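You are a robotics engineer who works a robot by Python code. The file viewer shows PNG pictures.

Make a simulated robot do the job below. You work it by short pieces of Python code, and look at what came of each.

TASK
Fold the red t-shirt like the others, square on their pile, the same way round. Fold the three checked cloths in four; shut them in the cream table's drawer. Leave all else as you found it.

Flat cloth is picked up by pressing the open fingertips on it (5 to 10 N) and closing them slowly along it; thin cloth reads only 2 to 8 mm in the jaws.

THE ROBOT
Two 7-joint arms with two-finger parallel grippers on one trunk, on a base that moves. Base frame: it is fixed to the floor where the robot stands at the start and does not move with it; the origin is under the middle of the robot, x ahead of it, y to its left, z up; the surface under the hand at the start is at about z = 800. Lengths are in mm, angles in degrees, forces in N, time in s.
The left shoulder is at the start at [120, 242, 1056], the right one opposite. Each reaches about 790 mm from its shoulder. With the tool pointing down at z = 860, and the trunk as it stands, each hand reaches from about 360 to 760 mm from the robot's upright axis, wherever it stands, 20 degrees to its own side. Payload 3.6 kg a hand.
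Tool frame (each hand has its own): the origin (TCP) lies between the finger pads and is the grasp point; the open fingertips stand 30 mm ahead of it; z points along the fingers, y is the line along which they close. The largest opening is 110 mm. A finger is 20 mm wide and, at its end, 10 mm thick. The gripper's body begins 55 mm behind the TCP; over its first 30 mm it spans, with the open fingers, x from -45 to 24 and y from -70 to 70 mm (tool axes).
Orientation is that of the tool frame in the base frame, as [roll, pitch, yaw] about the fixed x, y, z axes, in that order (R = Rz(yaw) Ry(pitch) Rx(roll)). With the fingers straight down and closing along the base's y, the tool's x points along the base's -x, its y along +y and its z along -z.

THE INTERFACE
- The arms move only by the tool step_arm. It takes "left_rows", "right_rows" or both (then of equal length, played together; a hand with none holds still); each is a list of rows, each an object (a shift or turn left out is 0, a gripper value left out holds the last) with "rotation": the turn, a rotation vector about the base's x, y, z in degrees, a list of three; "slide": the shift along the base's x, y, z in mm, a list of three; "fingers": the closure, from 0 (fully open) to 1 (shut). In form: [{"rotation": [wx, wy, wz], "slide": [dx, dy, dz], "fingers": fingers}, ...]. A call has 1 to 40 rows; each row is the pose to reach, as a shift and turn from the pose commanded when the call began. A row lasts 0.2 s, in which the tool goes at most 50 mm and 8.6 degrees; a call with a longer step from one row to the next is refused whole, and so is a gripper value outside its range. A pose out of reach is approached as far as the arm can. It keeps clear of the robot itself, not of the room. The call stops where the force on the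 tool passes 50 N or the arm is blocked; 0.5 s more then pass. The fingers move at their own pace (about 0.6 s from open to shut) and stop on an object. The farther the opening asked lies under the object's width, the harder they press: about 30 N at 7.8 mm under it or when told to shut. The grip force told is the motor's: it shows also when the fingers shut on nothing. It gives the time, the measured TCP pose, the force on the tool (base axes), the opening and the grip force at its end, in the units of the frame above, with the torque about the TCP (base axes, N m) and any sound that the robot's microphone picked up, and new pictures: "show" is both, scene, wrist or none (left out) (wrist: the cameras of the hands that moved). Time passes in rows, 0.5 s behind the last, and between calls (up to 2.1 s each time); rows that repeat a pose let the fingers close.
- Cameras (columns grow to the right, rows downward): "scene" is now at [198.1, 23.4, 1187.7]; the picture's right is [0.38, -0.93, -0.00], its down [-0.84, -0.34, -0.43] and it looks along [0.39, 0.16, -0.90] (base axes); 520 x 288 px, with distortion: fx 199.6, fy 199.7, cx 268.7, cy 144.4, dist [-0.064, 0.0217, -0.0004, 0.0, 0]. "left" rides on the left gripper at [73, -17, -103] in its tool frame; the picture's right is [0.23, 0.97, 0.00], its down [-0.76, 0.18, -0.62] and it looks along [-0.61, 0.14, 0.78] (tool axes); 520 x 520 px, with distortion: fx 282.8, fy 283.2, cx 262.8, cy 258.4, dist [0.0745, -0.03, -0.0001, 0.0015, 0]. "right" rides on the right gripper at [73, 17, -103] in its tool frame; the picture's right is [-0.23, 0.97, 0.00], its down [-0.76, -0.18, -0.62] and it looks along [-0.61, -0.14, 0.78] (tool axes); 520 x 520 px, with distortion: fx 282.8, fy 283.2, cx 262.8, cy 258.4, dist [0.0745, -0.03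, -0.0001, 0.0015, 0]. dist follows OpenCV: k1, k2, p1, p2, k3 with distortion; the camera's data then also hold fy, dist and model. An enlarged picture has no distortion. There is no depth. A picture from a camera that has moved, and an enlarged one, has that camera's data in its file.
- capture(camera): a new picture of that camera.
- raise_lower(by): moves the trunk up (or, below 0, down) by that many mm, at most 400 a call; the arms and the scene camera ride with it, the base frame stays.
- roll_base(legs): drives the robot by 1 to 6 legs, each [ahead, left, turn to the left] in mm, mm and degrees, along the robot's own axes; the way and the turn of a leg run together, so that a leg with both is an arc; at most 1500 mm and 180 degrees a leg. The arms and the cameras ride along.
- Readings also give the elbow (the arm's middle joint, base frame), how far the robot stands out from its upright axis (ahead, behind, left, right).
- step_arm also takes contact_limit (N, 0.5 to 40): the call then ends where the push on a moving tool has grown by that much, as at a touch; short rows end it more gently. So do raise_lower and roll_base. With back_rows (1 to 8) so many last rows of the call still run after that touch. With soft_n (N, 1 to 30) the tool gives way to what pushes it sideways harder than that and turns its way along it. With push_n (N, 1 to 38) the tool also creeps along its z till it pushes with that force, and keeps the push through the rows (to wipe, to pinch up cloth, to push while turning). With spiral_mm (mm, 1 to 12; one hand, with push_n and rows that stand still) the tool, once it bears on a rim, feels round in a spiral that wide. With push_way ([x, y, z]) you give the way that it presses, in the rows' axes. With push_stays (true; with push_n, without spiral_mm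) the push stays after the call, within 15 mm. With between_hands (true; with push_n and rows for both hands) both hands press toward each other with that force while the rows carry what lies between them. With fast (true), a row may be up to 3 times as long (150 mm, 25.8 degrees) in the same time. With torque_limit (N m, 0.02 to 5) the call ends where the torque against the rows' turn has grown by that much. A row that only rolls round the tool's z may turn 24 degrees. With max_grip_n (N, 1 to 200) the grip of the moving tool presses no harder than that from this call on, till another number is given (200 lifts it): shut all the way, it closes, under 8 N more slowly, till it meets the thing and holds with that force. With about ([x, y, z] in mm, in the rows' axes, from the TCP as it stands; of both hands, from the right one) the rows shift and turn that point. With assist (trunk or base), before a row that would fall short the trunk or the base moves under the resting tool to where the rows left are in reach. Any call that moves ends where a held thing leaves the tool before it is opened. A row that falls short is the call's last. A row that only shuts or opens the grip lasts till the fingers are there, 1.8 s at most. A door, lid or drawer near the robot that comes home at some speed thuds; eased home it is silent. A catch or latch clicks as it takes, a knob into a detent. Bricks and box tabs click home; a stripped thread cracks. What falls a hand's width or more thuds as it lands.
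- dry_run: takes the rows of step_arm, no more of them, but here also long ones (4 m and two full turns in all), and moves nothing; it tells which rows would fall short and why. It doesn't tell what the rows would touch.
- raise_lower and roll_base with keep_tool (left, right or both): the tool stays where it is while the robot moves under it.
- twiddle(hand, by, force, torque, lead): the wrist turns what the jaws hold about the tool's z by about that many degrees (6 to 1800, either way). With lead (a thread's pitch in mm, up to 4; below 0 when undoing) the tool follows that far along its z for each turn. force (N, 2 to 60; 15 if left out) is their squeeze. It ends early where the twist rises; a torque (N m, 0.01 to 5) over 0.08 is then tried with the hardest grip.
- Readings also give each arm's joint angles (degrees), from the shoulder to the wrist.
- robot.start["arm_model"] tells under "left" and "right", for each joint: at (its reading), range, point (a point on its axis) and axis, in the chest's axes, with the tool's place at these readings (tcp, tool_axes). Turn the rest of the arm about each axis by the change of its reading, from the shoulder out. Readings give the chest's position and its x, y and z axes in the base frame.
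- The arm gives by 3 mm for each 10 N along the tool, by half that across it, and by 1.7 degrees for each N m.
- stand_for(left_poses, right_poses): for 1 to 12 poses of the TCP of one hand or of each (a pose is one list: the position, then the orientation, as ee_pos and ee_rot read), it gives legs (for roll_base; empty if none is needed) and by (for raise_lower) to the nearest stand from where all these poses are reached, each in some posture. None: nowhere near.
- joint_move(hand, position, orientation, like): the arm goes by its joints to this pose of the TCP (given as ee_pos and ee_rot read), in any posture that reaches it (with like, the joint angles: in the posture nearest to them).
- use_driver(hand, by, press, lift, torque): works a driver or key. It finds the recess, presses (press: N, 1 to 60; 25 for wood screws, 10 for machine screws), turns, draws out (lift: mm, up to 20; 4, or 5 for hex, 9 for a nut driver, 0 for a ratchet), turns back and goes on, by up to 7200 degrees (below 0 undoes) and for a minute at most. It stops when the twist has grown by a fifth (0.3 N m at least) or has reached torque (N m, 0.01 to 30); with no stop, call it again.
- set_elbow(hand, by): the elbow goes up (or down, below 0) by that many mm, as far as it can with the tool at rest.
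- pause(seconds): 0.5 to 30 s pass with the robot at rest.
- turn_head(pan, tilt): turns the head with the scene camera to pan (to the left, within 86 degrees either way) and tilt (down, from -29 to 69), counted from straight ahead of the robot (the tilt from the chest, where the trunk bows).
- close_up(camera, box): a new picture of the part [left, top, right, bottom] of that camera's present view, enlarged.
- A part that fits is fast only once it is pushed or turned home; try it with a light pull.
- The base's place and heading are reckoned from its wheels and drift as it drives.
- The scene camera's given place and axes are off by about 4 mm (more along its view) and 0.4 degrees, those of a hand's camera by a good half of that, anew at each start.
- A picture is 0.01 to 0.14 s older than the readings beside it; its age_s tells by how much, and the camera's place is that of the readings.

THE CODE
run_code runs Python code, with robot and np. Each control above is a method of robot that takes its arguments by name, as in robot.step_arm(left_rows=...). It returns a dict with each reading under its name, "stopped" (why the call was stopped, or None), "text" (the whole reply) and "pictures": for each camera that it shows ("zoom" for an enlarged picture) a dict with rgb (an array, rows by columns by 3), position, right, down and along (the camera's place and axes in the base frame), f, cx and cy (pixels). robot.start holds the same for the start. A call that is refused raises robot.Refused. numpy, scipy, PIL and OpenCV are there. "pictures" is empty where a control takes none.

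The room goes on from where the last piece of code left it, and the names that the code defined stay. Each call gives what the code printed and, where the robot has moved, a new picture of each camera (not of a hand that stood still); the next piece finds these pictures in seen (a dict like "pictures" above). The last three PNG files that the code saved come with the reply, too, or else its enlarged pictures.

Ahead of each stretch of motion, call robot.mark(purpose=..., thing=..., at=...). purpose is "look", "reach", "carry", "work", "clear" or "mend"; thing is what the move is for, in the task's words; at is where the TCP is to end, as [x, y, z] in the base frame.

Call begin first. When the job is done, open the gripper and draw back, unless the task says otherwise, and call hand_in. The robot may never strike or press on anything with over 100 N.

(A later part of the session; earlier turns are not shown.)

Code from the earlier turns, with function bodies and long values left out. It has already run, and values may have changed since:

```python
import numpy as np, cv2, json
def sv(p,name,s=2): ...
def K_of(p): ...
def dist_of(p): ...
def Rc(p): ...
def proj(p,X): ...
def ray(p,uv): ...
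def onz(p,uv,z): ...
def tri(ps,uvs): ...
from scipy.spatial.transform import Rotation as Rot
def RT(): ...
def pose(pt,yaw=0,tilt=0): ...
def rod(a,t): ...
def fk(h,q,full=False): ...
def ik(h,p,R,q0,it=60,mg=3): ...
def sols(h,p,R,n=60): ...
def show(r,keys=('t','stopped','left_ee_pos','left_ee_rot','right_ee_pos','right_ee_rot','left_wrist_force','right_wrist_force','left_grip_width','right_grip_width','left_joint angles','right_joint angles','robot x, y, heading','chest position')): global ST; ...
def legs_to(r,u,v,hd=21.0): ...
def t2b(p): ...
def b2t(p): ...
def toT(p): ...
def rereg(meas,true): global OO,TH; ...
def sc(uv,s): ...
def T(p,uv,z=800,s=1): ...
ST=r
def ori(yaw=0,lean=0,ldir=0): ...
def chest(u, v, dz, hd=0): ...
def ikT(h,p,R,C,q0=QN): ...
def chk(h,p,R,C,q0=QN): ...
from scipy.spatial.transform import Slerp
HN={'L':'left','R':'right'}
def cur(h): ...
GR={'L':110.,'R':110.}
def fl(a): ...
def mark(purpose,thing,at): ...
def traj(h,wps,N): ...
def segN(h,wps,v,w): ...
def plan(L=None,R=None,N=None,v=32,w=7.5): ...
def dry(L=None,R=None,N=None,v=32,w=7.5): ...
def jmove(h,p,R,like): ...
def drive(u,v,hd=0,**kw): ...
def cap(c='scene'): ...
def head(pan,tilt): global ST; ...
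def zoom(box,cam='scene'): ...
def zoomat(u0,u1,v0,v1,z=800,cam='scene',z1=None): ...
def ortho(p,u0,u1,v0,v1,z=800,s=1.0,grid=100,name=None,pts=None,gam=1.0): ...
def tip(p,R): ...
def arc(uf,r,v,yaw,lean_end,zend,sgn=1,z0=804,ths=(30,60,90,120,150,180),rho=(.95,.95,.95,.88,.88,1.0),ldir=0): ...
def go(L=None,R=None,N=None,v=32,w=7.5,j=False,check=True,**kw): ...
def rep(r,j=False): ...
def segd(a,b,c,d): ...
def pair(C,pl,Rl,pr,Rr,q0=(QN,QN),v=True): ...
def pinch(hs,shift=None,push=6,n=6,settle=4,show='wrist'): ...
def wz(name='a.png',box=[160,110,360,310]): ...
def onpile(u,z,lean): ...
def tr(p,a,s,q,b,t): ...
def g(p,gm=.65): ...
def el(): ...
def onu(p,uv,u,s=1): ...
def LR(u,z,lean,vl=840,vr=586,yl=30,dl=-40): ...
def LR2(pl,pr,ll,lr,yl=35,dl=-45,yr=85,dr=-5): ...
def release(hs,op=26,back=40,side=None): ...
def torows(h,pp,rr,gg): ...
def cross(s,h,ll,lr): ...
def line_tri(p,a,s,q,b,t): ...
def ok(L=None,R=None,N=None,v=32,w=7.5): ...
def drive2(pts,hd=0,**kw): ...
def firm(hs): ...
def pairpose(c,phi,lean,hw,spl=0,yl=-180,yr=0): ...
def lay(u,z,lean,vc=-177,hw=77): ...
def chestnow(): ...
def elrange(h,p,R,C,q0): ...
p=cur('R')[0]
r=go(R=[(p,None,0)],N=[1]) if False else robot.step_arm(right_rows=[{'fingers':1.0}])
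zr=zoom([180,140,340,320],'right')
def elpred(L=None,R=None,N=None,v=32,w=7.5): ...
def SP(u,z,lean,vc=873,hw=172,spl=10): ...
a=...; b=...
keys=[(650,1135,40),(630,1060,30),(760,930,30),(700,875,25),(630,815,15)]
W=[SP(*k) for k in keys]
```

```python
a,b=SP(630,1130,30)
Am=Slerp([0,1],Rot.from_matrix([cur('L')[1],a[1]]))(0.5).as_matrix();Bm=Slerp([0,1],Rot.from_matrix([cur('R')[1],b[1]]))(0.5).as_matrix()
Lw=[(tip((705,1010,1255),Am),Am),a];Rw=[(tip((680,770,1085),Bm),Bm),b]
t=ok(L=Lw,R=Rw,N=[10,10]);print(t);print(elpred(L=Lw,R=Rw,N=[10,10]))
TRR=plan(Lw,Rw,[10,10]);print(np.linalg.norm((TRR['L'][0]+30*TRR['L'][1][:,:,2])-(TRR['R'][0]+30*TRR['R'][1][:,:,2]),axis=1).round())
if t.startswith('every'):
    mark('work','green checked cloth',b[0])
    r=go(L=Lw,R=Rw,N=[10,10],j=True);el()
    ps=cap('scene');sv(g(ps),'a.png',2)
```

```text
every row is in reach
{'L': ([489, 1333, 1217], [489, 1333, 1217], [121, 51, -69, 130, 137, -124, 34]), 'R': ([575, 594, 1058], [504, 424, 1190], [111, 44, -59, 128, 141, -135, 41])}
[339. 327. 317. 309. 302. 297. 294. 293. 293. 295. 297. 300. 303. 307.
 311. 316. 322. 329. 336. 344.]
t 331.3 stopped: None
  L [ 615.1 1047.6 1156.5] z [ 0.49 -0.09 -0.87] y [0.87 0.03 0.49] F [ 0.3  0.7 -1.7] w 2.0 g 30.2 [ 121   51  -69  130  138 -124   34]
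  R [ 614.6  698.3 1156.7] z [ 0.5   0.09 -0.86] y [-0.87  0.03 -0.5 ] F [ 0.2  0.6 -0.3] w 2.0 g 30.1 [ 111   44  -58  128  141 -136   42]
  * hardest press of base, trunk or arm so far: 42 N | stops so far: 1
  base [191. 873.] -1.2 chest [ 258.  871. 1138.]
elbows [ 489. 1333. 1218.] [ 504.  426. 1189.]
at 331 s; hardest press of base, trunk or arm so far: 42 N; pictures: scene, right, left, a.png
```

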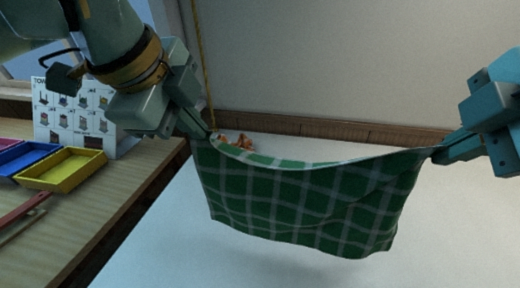

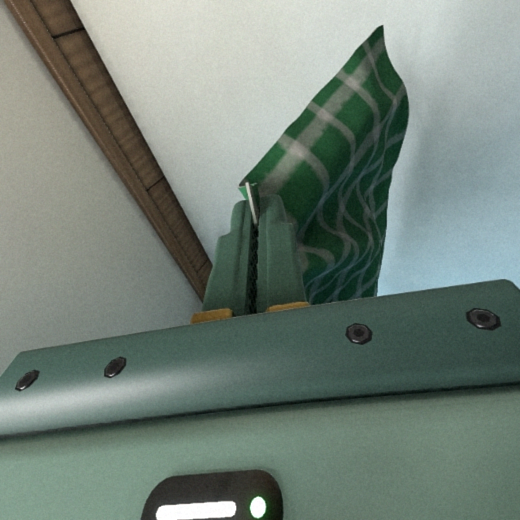

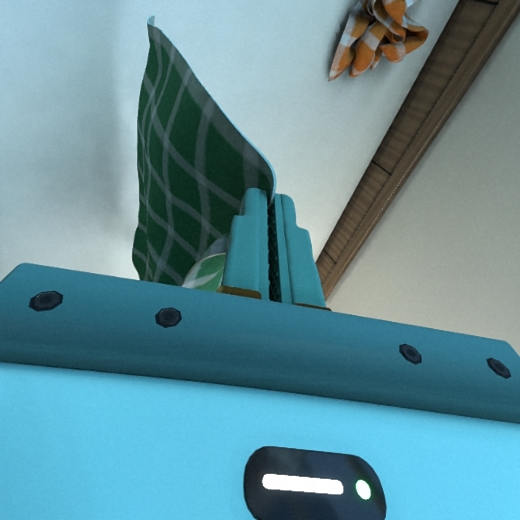

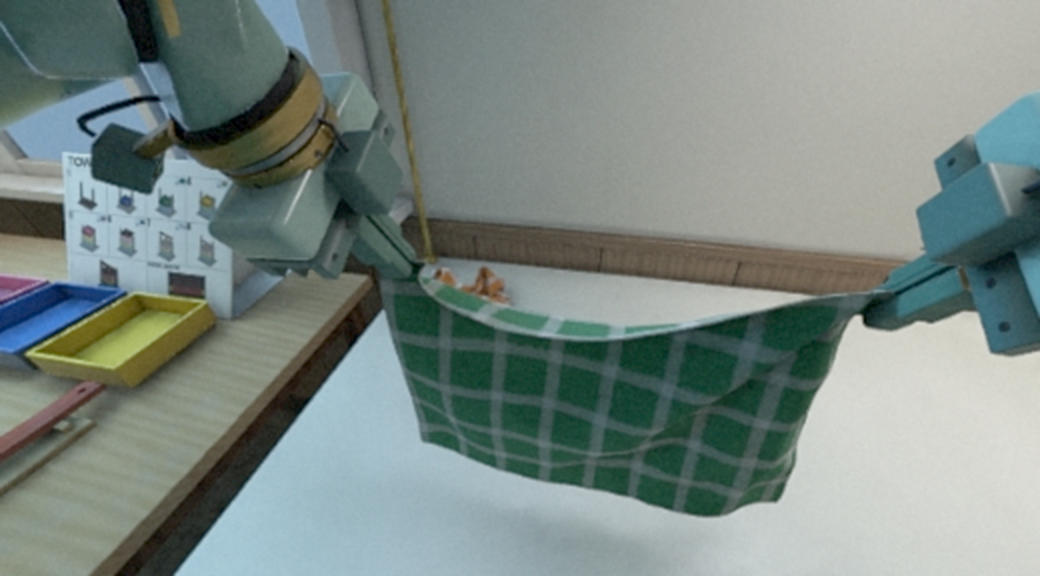

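```python
pl=cap('left');pr=cap('right');ps=cap('scene')
print('BL',tr(ps,(422,440),2,pl,(152,18),1));print('BR',tr(ps,(778,500),2,pr,(382,26),1))
for u in (615,630,645):
    E=onu(ps,[(420,275),(470,315),(560,338),(660,335),(760,312),(870,293)],u,2);print(E.tolist(),np.linalg.norm(np.diff(E,axis=0),axis=1).sum())
E=onu(ps,[(422,440),(500,470),(570,488),(640,500),(710,517),(778,500)],630,2);print(E.tolist())
z1=zoom([170,110,270,180]);z2=zoom([380,120,480,190]);zl=zoom([200,130,340,270],'left')
sv(np.vstack([g(z1),g(z2)]),'a.png',1.5);sv(g(zl),'b.png',1.2)
```

```text
BL (array([ 632.6, 1078.7,  869.6]), np.float64(6.8))
BR (array([625.9, 673.9, 880.6]), np.float64(6.9))
[[615.0, 1028.0, 1129.0], [615.0, 990.0, 1094.0], [615.0, 914.0, 1081.0], [615.0, 837.0, 1098.0], [615.0, 773.0, 1130.0], [615.0, 712.0, 1155.0]] 345.0988617074195
[[630.0, 1037.0, 1118.0], [630.0, 997.0, 1081.0], [630.0, 916.0, 1067.0], [630.0, 834.0, 1085.0], [630.0, 766.0, 1119.0], [630.0, 701.0, 1146.0]] 367.0528402348748
[[645.0, 1046.0, 1107.0], [645.0, 1003.0, 1068.0], [645.0, 918.0, 1053.0], [645.0, 831.0, 1072.0], [645.0, 759.0, 1108.0], [645.0, 690.0, 1137.0]] 388.7605878411824
[[630.0, 1083.0, 864.0], [630.0, 985.0, 828.0], [630.0, 895.0, 815.0], [630.0, 809.0, 816.0], [630.0, 722.0, 803.0], [630.0, 665.0, 865.0]]
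at 334 s; hardest press of base, trunk or arm so far: 42 N; pictures: a.png, b.png
```

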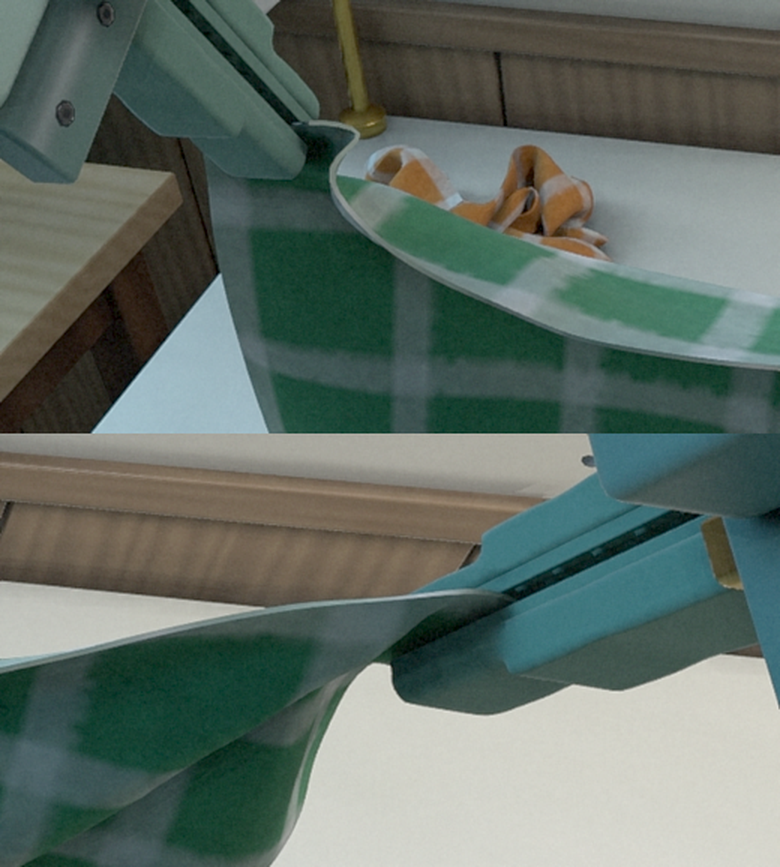

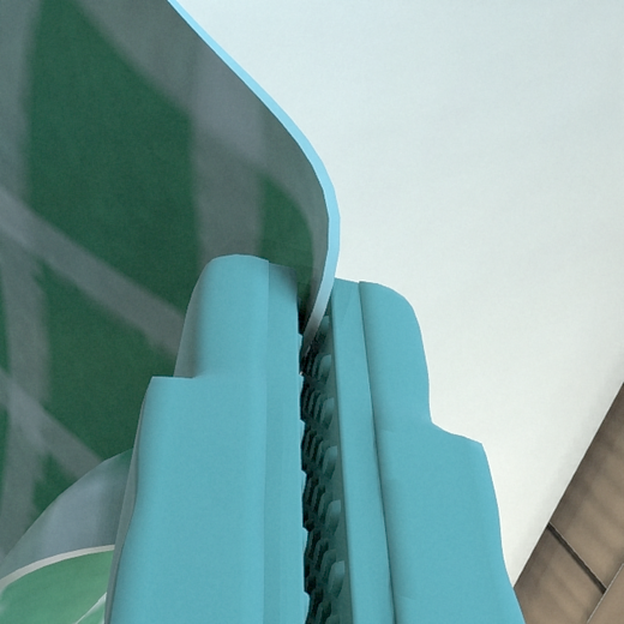

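```python
keys=[(630,1088,30,873,184),(660,1045,30,873,187),(782,925,30,873,187)]
W=[SP(*k) for k in keys];Lw=[w[0] for w in W];Rw=[w[1] for w in W]
t=ok(L=Lw,R=Rw,N=[4,3,9]);print(t);print(elpred(L=Lw,R=Rw,N=[4,3,9]))
if t.startswith('every'):
    mark('work','green checked cloth',Rw[-1][0])
    r=go(L=Lw,R=Rw,N=[4,3,9],j=True);el()
    ps=cap('scene');pl=cap('left');pr=cap('right');zs=zoomat(540,830,630,1120,802,z1=900);sv(g(zs),'a.png',2)
```

```text
every row is in reach
{'L': ([511, 1313, 1062], [511, 1313, 1062], [81, 46, -67, 110, 86, -99, 1]), 'R': ([501, 476, 983], [501, 476, 983], [64, 32, -43, 107, 84, -119, -2])}
t 338.3 stopped: None
  L [ 766.6 1062.   951. ] z [ 0.5  -0.09 -0.86] y [0.87 0.03 0.5 ] F [ 0.1 -1.1 -1.5] w 2.4 g 29.7 [ 81  46 -67 110  86 -99   1]
  R [767.1 684.1 950. ] z [ 0.49  0.08 -0.87] y [-0.87  0.02 -0.49] F [ 0.2  2.7 -0.9] w 2.0 g 29.1 [  65   33  -44  107   84 -119   -2]
  * hardest press of base, trunk or arm so far: 42 N | stops so far: 1
  base [190. 873.] -1.2 chest [ 259.  871. 1137.]
elbows [ 512. 1313. 1062.] [502. 473. 987.]
at 338 s; hardest press of base, trunk or arm so far: 42 N; pictures: scene, right, left, a.png
```

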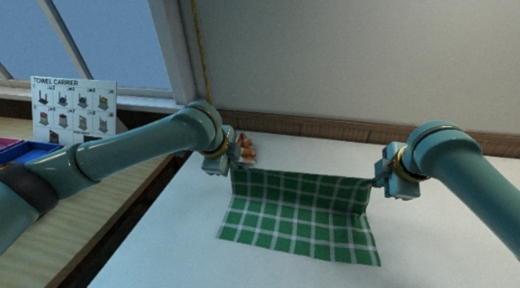

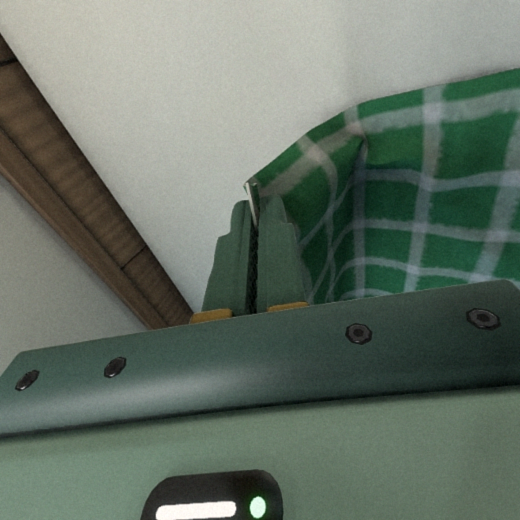

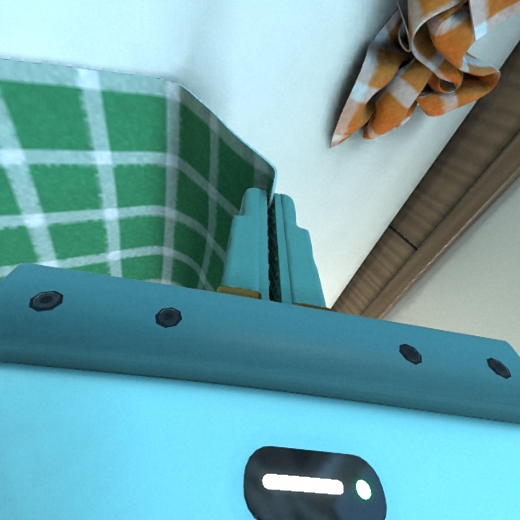

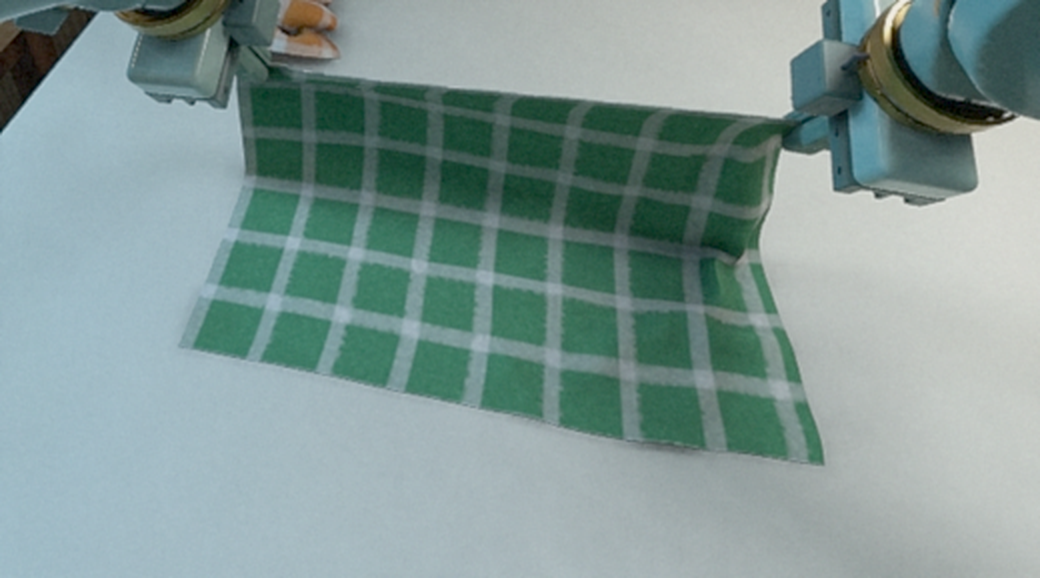

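```python
print(T(zs,[(179,346),(824,464),(480,408),(248,178),(760,252)],803,2))
print('left cam edge',T(pl,[(0,59),(178,85)],803),'right',T(pr,[(519,69),(360,105)],803))
ortho([zs],560,860,620,1130,z=803,s=2,grid=50,name='a.png',gam=.8)
zr=zoom([200,80,400,280],'right');zl=zoom([140,60,340,260],'left');sv(np.hstack([g(zl),g(zr)]),'b.png',1)
```

```text
[[ 617. 1076.  803.]
 [ 621.  664.  803.]
 [ 615.  871.  803.]
 [ 763. 1078.  803.]
 [ 769.  671.  803.]]
left cam edge [[ 680. 1079.  803.]
 [ 773. 1079.  803.]] right [[682. 671. 803.]
 [764. 681. 803.]]
at 338 s; hardest press of base, trunk or arm so far: 42 N; pictures: a.png, b.png
```

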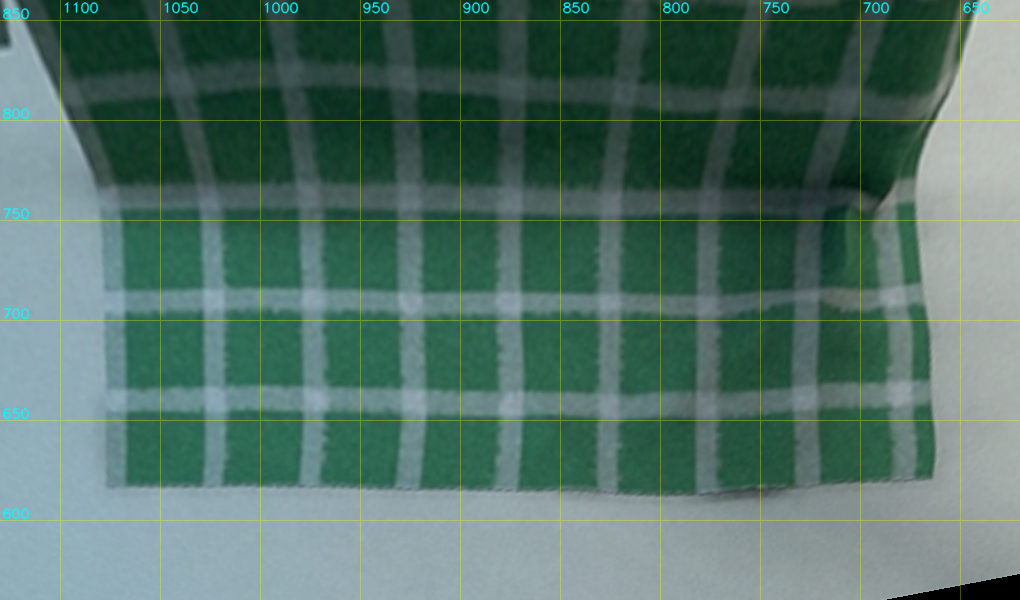

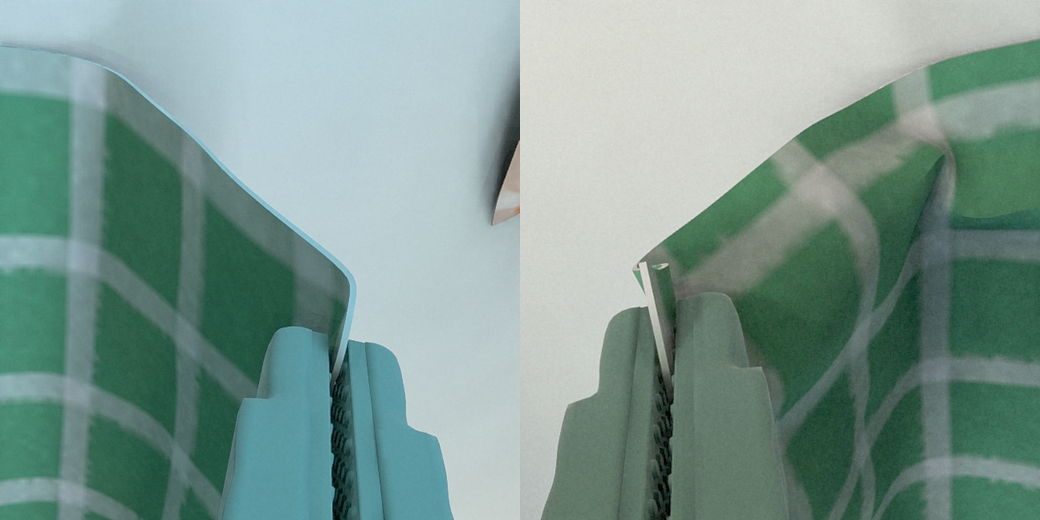

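```python
keys=[(725,897,30,872.5,186),(668,852,28,872.5,186),(630,815,24,872.5,186)]
W=[SP(*k) for k in keys];Lw=[w[0] for w in W];Rw=[w[1] for w in W]
Lw[-1]=(Lw[-1][0]+[-3,0,0],Lw[-1][1]);Rw[-1]=(Rw[-1][0]+[3,0,0],Rw[-1][1])
t=ok(L=Lw,R=Rw,N=[5,4,5]);print(t);E=elpred(L=Lw,R=Rw,N=[5,4,5]);print(E)
if t.startswith('every') and E['R'][0][2]>905:
    mark('work','green checked cloth',Rw[-1][0])
    r=go(L=Lw,R=Rw,N=[5,4,5],j=True);el()
    ps=cap('scene');pl=cap('left');pr=cap('right');zs=zoomat(540,830,630,1120,802,z1=850);sv(g(zs),'a.png',2)
```

```text
every row is in reach
{'L': ([452, 1350, 1020], [452, 1350, 1020], [65, 55, -77, 135, 72, -100, 19]), 'R': ([411, 426, 939], [411, 426, 939], [43, 44, -50, 132, 75, -116, 11])}
t 341.6 stopped: None
  L [ 615.3 1060.5  842.4] z [ 0.4  -0.07 -0.91] y [0.91 0.01 0.4 ] F [ 0.6 -0.5 -1.7] w 2.0 g 29.5 [  64   56  -76  135   72 -100   19]
  R [621.6 683.5 842.9] z [ 0.4   0.08 -0.91] y [-0.92  0.01 -0.4 ] F [ 0.4  2.1 -0.6] w 2.0 g 29.5 [  43   44  -50  132   74 -115   10]
  * hardest press of base, trunk or arm so far: 42 N | stops so far: 1
  base [190. 873.] -1.2 chest [ 258.  871. 1138.]
elbows [ 451. 1350. 1020.] [410. 424. 941.]
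at 342 s; hardest press of base, trunk or arm so far: 42 N; pictures: scene, right, left, a.png
```

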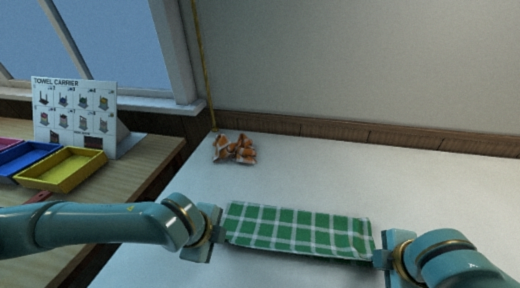

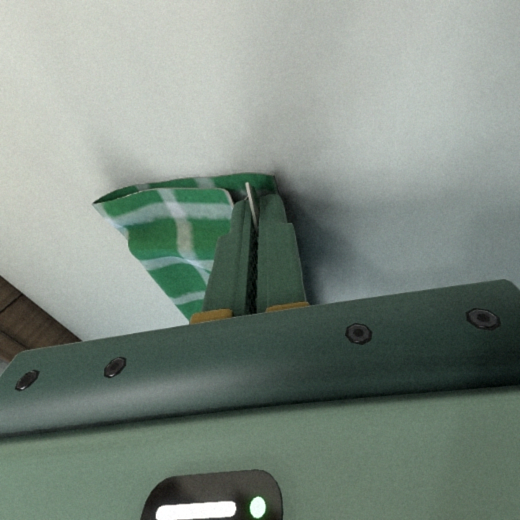

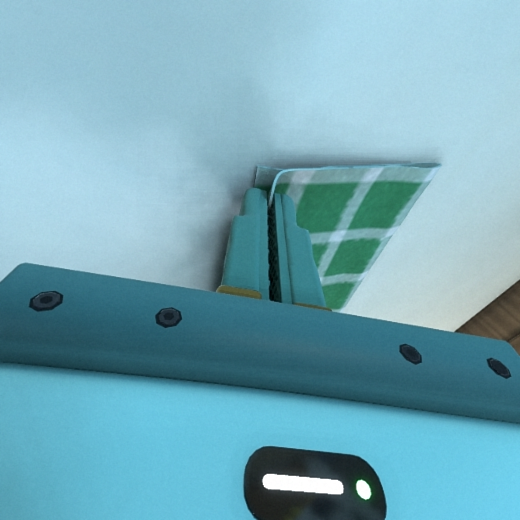

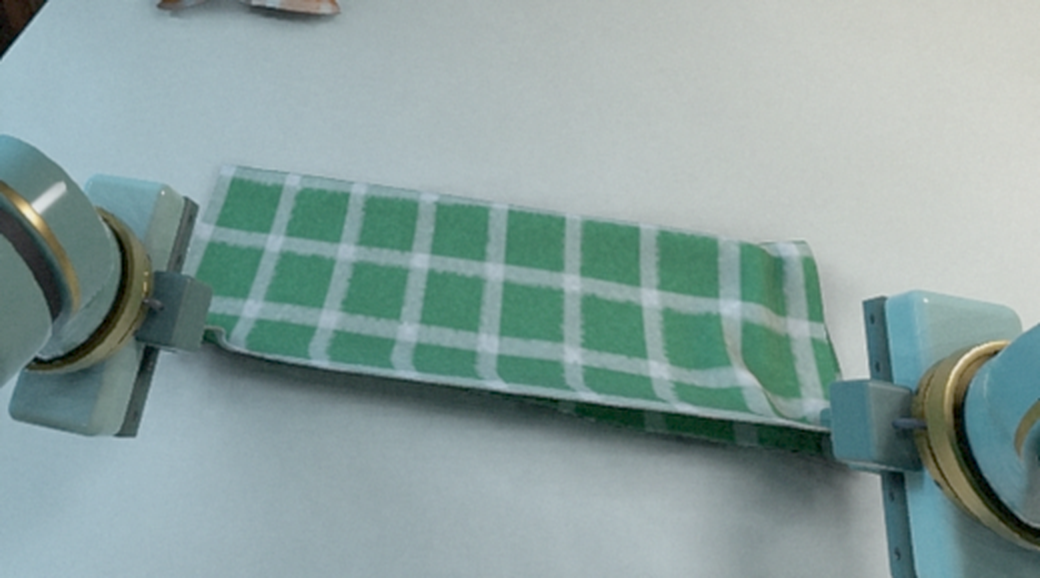

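```python
zr=zoom([180,130,320,270],'right');zl=zoom([210,120,350,260],'left');sv(np.hstack([g(zl),g(zr)]),'b.png',1.2)
print('L low corner',T(pl,[(256,166),(441,164)],803),'R low corner',T(pr,[(275,175),(92,203)],803))
for h in 'LR':p,R=cur(h);print(p+30*R[:,2])
ortho([zs],560,860,620,1130,z=806,s=2,grid=50,name='a.png',gam=.8)
```

```text
L low corner [[ 623. 1080.  803.]
 [ 762. 1085.  803.]] R low corner [[628. 672. 803.]
 [794. 693. 803.]]
[ 627.41697487 1058.4404283   815.03589606]
[633.59254935 685.82013324 815.50744624]
at 342 s; hardest press of base, trunk or arm so far: 42 N; pictures: b.png, a.png
```

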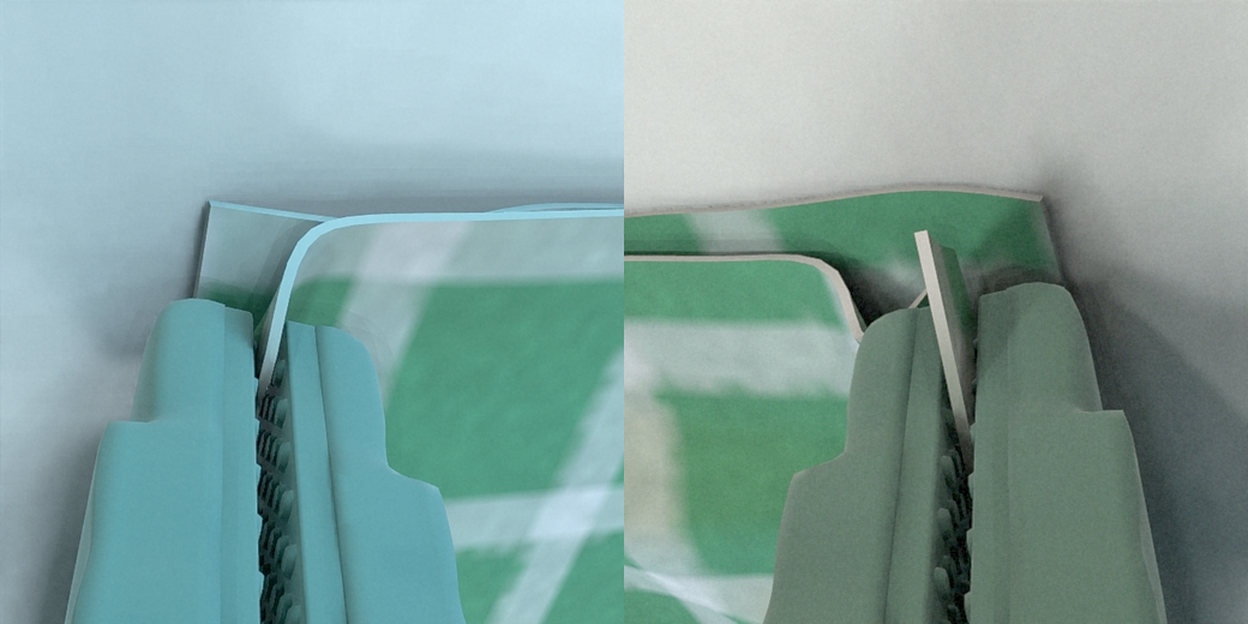

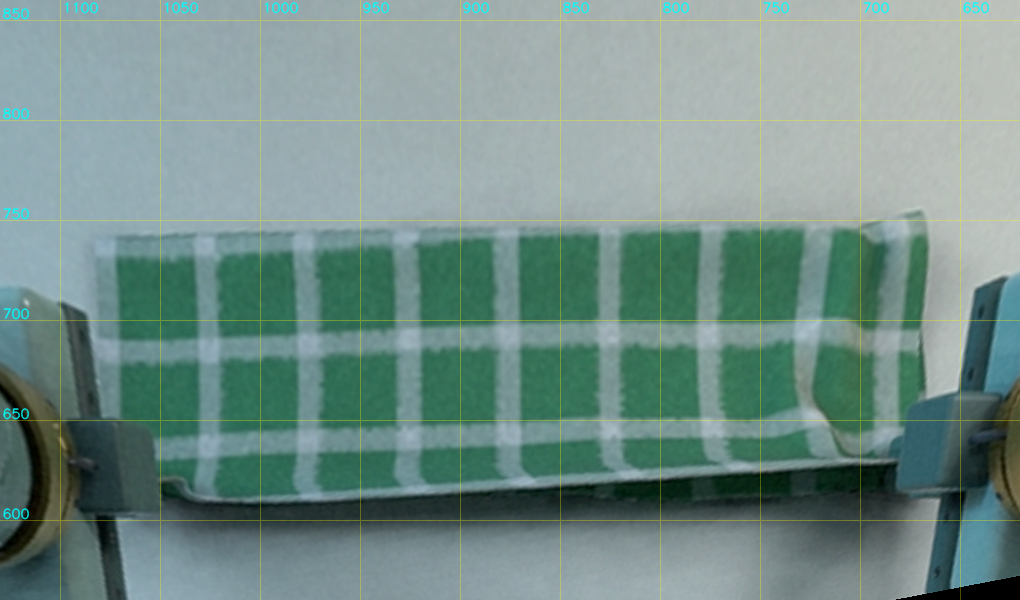

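```python
print(cur('L')[0],cur('R')[0],ST['left_grip_width'],ST['right_grip_width'])
W=release('LR',op=28,back=45)
for yaw in (-180,0):
    A0=ori(yaw,4,-90);A1=ori(yaw,0,0);A2=ori(yaw,12,90)
    Lw=W['L']+[(tip((688,1067,850),A0),A0,40),(tip((688,1067,811),A0),A0,40),(tip((688,880,1000),A1),A1),(tip((688,680,818),A2),A2)]
    B=ori(70,20,20)
    Rw=W['R']+[(tip((600,560,930),B),B,34),(None,),(None,),(None,)]
    print(yaw,ok(L=Lw,R=Rw)[:400]);print(elpred(L=Lw,R=Rw))
```

```text
[ 615.29970021 1060.5326688   842.4       ] [621.57306977 683.54414797 842.9       ] 2.0 2.0
-180 left hand would fall short: row 34, 35, 36 (row 34: joint 2 at its end (1 is at the shoulder); short by 12.0 mm and 0.0 degrees; no clear posture reaches the last pose from here; it does with the base 0.0 mm ahead and -100.0 to the left and the trunk moved by -150.0; with assist the robot looks for a place from which the rows are in reach)
{'L': ([455, 1348, 1023], [555, 968, 1083], [91, -21, -99, 45, 114, -103, -72]), 'R': ([417, 426, 944], [336, 328, 1074], [44, 76, -27, 137, 108, -104, 15])}
0 left hand would fall short: row 34, 35, 36 (row 34: joint 2 at its end (1 is at the shoulder); short by 10.0 mm and 0.0 degrees; no clear posture reaches the last pose from here; it does with the base 0.0 mm ahead and -100.0 to the left and the trunk moved by -150.0; with assist the robot looks for a place from which the rows are in reach)
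{'L': ([455, 1348, 1023], [549, 968, 1055], [84, -21, -83, 44, 100, -113, 110]), 'R': ([417, 426, 944], [336, 328, 1074], [44, 76, -27, 137, 108, -104, 15])}
at 342 s; hardest press of base, trunk or arm so far: 42 N; pictures: scene
```

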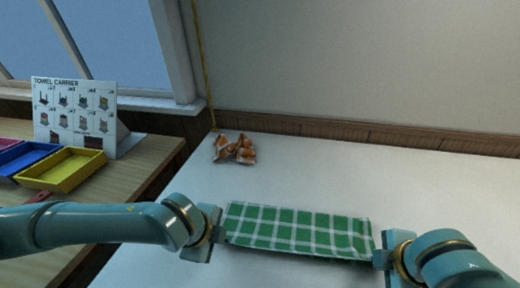

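```python
for yaw in (-180,0):
  for ln,ld in [(0,0),(6,90),(15,30),(15,0),(20,20),(10,-90)]:
    A0=ori(yaw,4,-90);A1=ori(yaw,0,0);A2=ori(yaw,ln,ld)
    Lw=W['L']+[(tip((688,1067,850),A0),A0,40),(tip((688,1067,811),A0),A0,40),(tip((688,880,1000),A1),A1),(tip((688,672,818),A2),A2)]
    B=ori(70,20,20)
    Rw=W['R']+[(tip((600,500,950),B),B,34),(None,),(None,),(None,)]
    print(yaw,ln,ld,ok(L=Lw,R=Rw)[:150])
```

```text
-180 0 0 left hand would fall short: row 35, 36 (row 35: joint 2 at its end (1 is at the shoulder); short by 8.0 mm and 0.0 degrees; the last pose is in reach 
-180 6 90 left hand would fall short: row 35, 36 (row 35: joint 2 at its end (1 is at the shoulder); short by 37.0 mm and 1.0 degrees; no clear posture reaches 
-180 15 30 left hand would fall short: row 35, 36 (row 35: joint 2 at its end (1 is at the shoulder); short by 18.0 mm and 1.0 degrees; no clear posture reaches 
-180 15 0 left hand would fall short: row 36 (row 36: joint 2 at its end (1 is at the shoulder); short by 17.0 mm and 1.0 degrees; the last pose is in reach wit
-180 20 20 left hand would fall short: row 35, 36 (row 35: joint 2 at its end (1 is at the shoulder); short by 6.0 mm and 0.0 degrees; no clear posture reaches t
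-180 10 -90 every row is in reach
0 0 0 left hand would fall short: row 35, 36 (row 35: joint 2 at its end (1 is at the shoulder); short by 6.0 mm and 0.0 degrees; the last pose is in reach 
0 6 90 left hand would fall short: row 35, 36 (row 35: joint 2 at its end (1 is at the shoulder); short by 36.0 mm and 1.0 degrees; no clear posture reaches 
0 15 30 left hand would fall short: row 35, 36 (row 35: joint 2 at its end (1 is at the shoulder); short by 16.0 mm and 1.0 degrees; no clear posture reaches 
0 15 0 left hand would fall short: row 36 (row 36: joint 2 at its end (1 is at the shoulder); short by 14.0 mm and 1.0 degrees; the last pose is in reach wit
0 20 20 left hand would fall short: row 35, 36 (row 35: joint 2 at its end (1 is at the shoulder); short by 4.0 mm and 0.0 degrees; no clear posture reaches t
0 10 -90 every row is in reach
at 342 s; hardest press of base, trunk or arm so far: 42 N; pictures: scene
```

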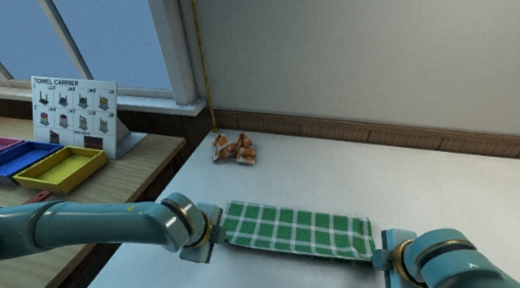

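```python
W=release('LR',op=28,back=45)
A=ori(-90,25,0);B=ori(0,4,-90)
Bm=ori(60,15,0)
Lw=W['L']+[(tip((640,1085,915),A),A,36),(tip((690,1110,950),A),A,38)]
Rw=W['R']+[(tip((625,720,900),Bm),Bm,36),(tip((680,862,895),B),B,40)]
N=[3,3,5,9]
t=ok(L=Lw,R=Rw,N=N);print(t);E=elpred(L=Lw,R=Rw,N=N);print(E)
if t.startswith('every') and E['R'][0][2]>905:
    mark('clear','green checked cloth',Rw[-1][0])
    r=go(L=Lw,R=Rw,N=N,j=True);el()
    ps=cap('scene');zs=zoomat(540,830,630,1120,802,z1=850);sv(g(zs),'a.png',2)
```

```text
every row is in reach
{'L': ([453, 1348, 1020], [466, 1362, 1092], [84, 59, -67, 128, 102, -112, 12]), 'R': ([413, 426, 942], [580, 608, 1081], [90, 8, -80, 86, 123, -127, 120])}
t 346.4 stopped: None
  L [ 677.7 1110.5  977.1] z [ 0.42 -0.   -0.91] y [0.91 0.   0.42] F [ 0.2  1.3 -2.2] w 37.2 g 0.2 [  84   59  -67  128  102 -112   12]
  R [680.  864.9 925.3] z [ 0.   -0.07 -1.  ] y [ 0.    1.   -0.07] F [0.  0.  0.4] w 39.2 g 0.0 [  91    8  -80   86  123 -127  121]
  * hardest press of base, trunk or arm so far: 42 N | stops so far: 1
  base [190. 873.] -1.2 chest [ 258.  871. 1138.]
elbows [ 466. 1362. 1093.] [ 580.  608. 1084.]
at 346 s; hardest press of base, trunk or arm so far: 42 N; pictures: scene, right, left, a.png
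```

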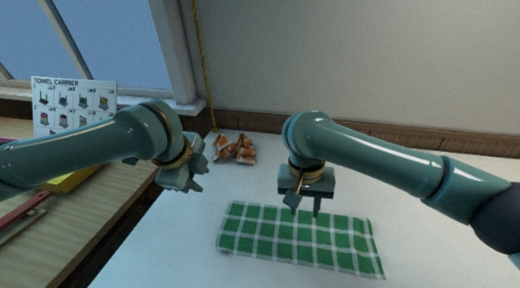

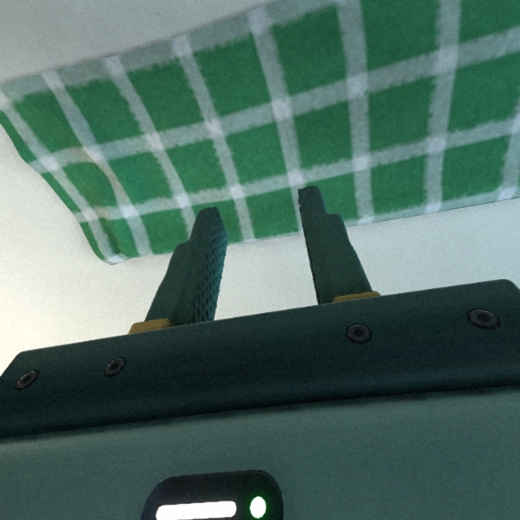

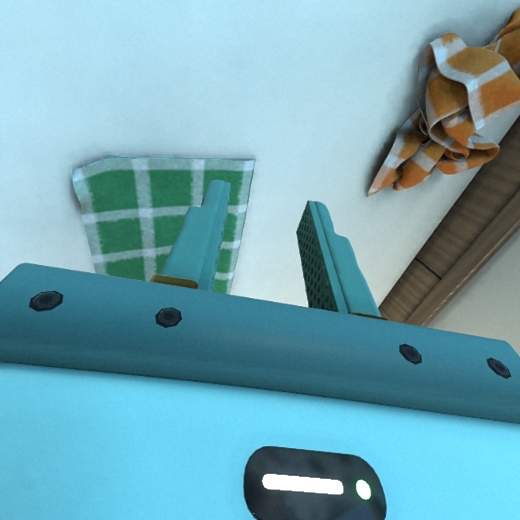

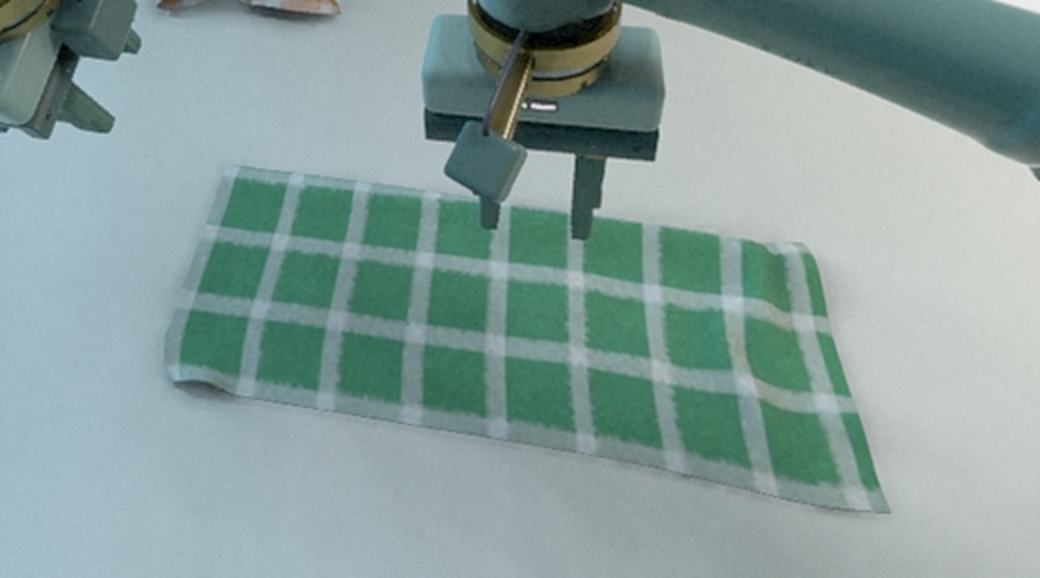

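```python
ortho([zs],560,860,620,1130,z=805,s=2,grid=50,name='a.png',gam=.8)
zl=zoom([50,120,170,240],'left');z2=zoom([205,225,255,265]);sv(g(zl),'b.png',1.3);sv(g(z2),'c.png',1.6)
```

```text
at 346 s; hardest press of base, trunk or arm so far: 42 N; pictures: a.png, b.png, c.png
```

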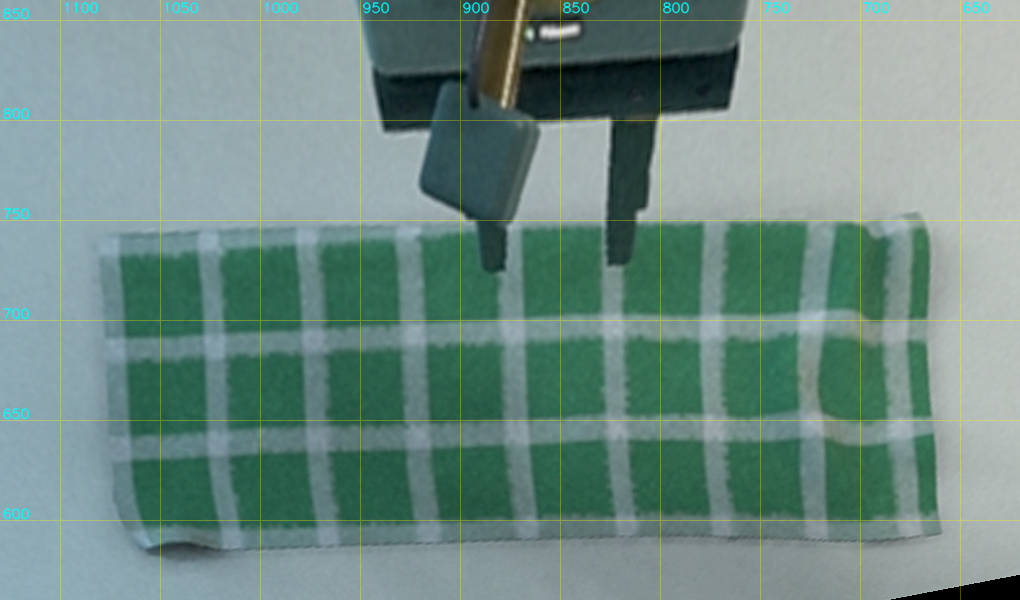

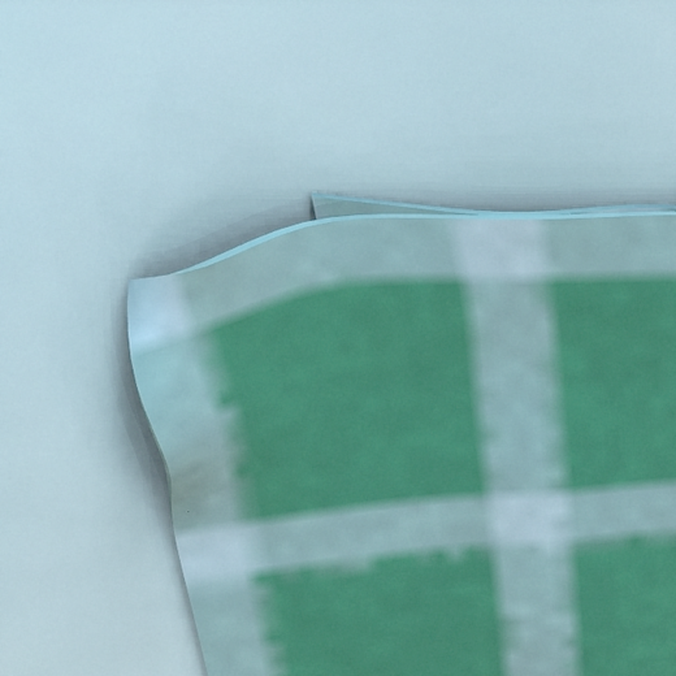

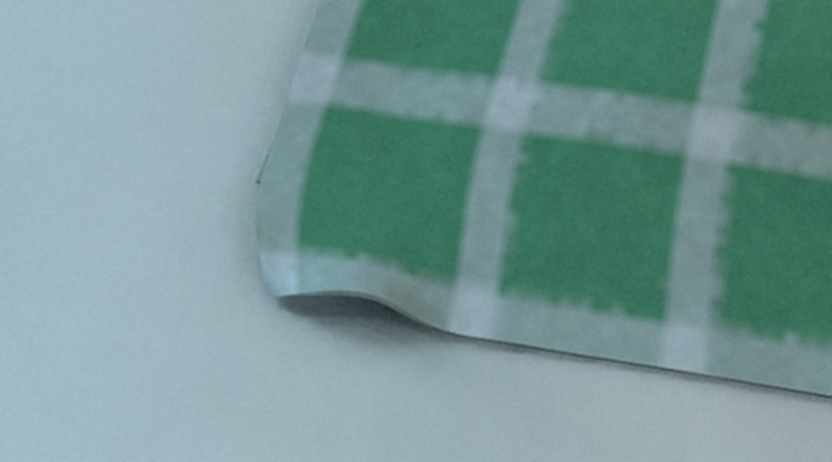

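```python
print('L corner',T(zl,[(128,282),(172,500),(312,192)],804,1.3))
A=ori(-90,4,0);B=ori(90,4,0)
Lw=[(tip((600,1046,838),A),A,28)];Rw=[(tip((604,683,838),B),B,28)]
N=[13]
t=ok(L=Lw,R=Rw,N=N);print(t);E=elpred(L=Lw,R=Rw,N=N);print(E)
if t.startswith('every') and E['R'][0][2]>905:
    mark('mend','green checked cloth',Rw[-1][0])
    r=go(L=Lw,R=Rw,N=N,j=True);el()
    pl=cap('left');pr=cap('right')
    a=ortho([pl],560,680,990,1110,z=803,s=4,grid=20,gam=.8);b=ortho([pr],560,680,630,750,z=803,s=4,grid=20,gam=.8);sv(np.hstack([a,b]),'a.png',1.2)
```

```text
L corner [[ 597. 1062.  804.]
 [ 598. 1026.  804.]
 [ 622. 1077.  804.]]
every row is in reach
{'L': ([498, 1322, 1047], [498, 1322, 1047], [77, 48, -79, 127, 107, -114, 25]), 'R': ([461, 438, 973], [461, 438, 973], [57, 41, -55, 125, 113, -138, 29])}
t 349.8 stopped: None
  L [ 597.5 1045.7  868. ] z [ 0.07  0.01 -1.  ] y [1.   0.   0.07] F [ 0.5  1.  -1.9] w 28.4 g 0.1 [  78   48  -80  128  107 -114   26]
  R [602.1 682.4 867.8] z [ 0.07 -0.01 -1.  ] y [-1.   -0.   -0.07] F [0.2 0.1 0. ] w 28.0 g 0.1 [  58   41  -55  125  114 -138   30]
  * hardest press of base, trunk or arm so far: 42 N | stops so far: 1
  base [190. 873.] -1.2 chest [ 258.  871. 1138.]
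elbows [ 500. 1322. 1049.] [462. 436. 974.]
at 350 s; hardest press of base, trunk or arm so far: 42 N; pictures: scene, right, left, a.png
```

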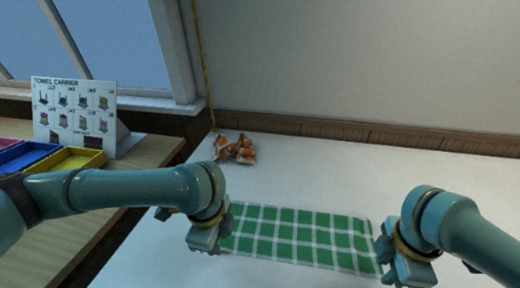

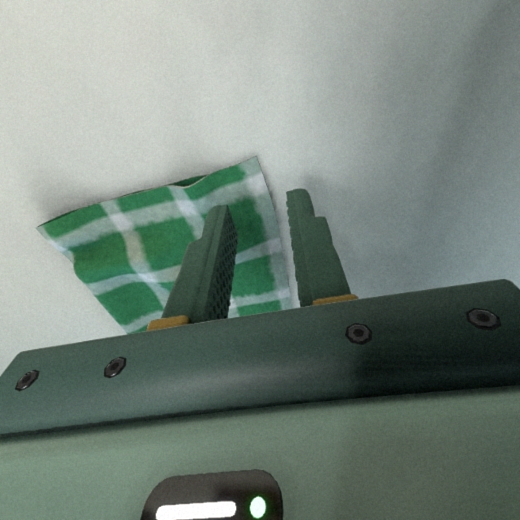

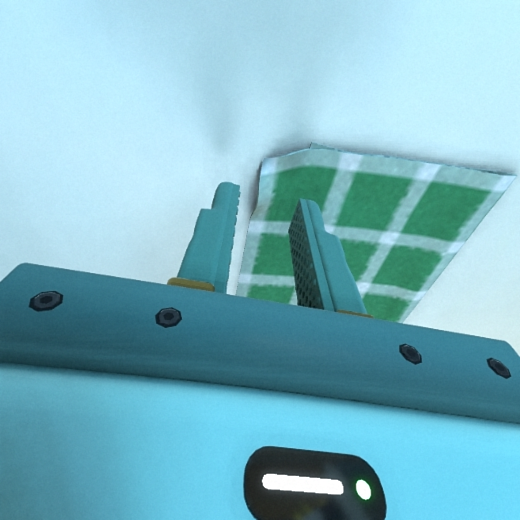

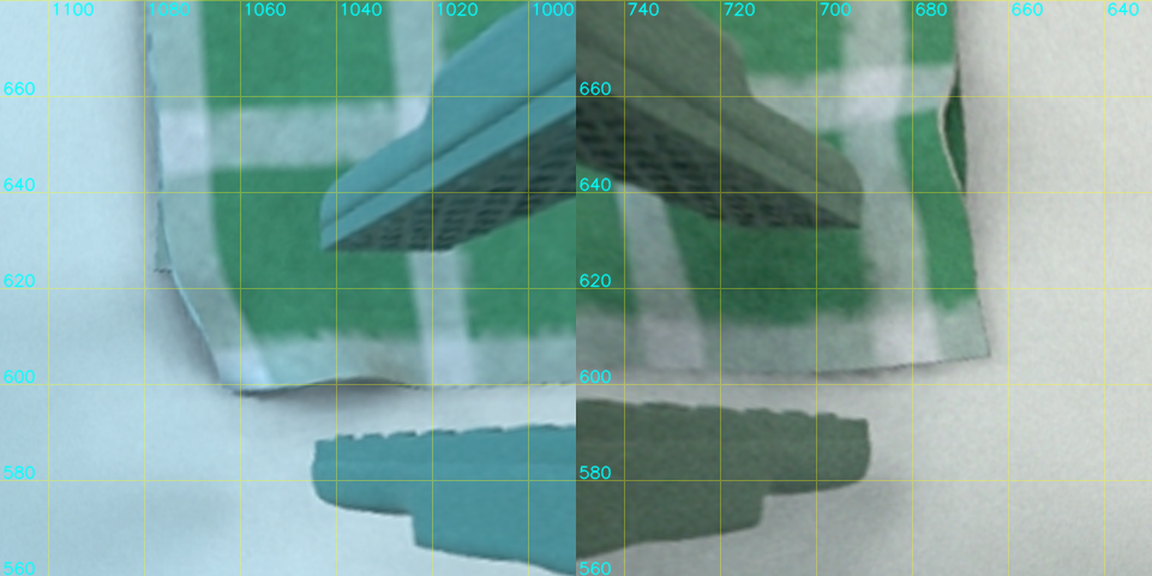

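```python
A=ori(-90,4,0);B=ori(90,4,0)
Lw=[(tip((602,1047,810),A),A,28)];Rw=[(tip((606,682,810),B),B,28)]
mark('mend','green checked cloth',Rw[-1][0])
r=go(L=Lw,R=Rw,N=[3])
r=pinch('LR',{'L':[10,0,0],'R':[10,0,0]},settle=4,n=5,push=6)
r=firm('LR') or r
zr=zoom([180,130,320,270],'right');zl=zoom([210,120,350,260],'left');sv(np.hstack([g(zl),g(zr)]),'b.png',1.2)
```

```text
t 350.8 stopped: None
  L [ 600.  1046.9  839.5] z [ 0.07 -0.   -1.  ] y [1.   0.   0.07] F [ 0.4  0.9 -1.9] w 28.4 g 0.1 
  R [603.9 681.8 839.3] z [ 0.07  0.   -1.  ] y [-1.   -0.   -0.07] F [ 0.3  0.1 -0.3] w 28.0 g 0.1 
  * hardest press of base, trunk or arm so far: 42 N | stops so far: 1
t 357.9 stopped: None
  L [ 610.3 1046.7  834.1] z [ 0.08 -0.01 -1.  ] y [ 1.   -0.    0.08] F [-0.9  1.8  5.8] w 2.0 g 29.8 
  R [613.9 682.1 834. ] z [ 0.07  0.01 -1.  ] y [-1.    0.   -0.07] F [-0.7 -0.7  5.8] w 2.4 g 10.4 
  * hardest press of base, trunk or arm so far: 42 N | stops so far: 1
t 358.6 stopped: None
  L [ 610.4 1046.7  834.1] z [ 0.08 -0.01 -1.  ] y [ 1.   -0.    0.08] F [-0.8  1.9  6. ] w 2.0 g 29.3 
  R [613.9 682.3 834.2] z [ 0.07  0.01 -1.  ] y [-1.   -0.   -0.07] F [-0.4 -0.2  3.2] w 2.4 g 10.2 
  * hardest press of base, trunk or arm so far: 42 N | stops so far: 1
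at 359 s; hardest press of base, trunk or arm so far: 42 N; pictures: scene, right, left, b.png
```

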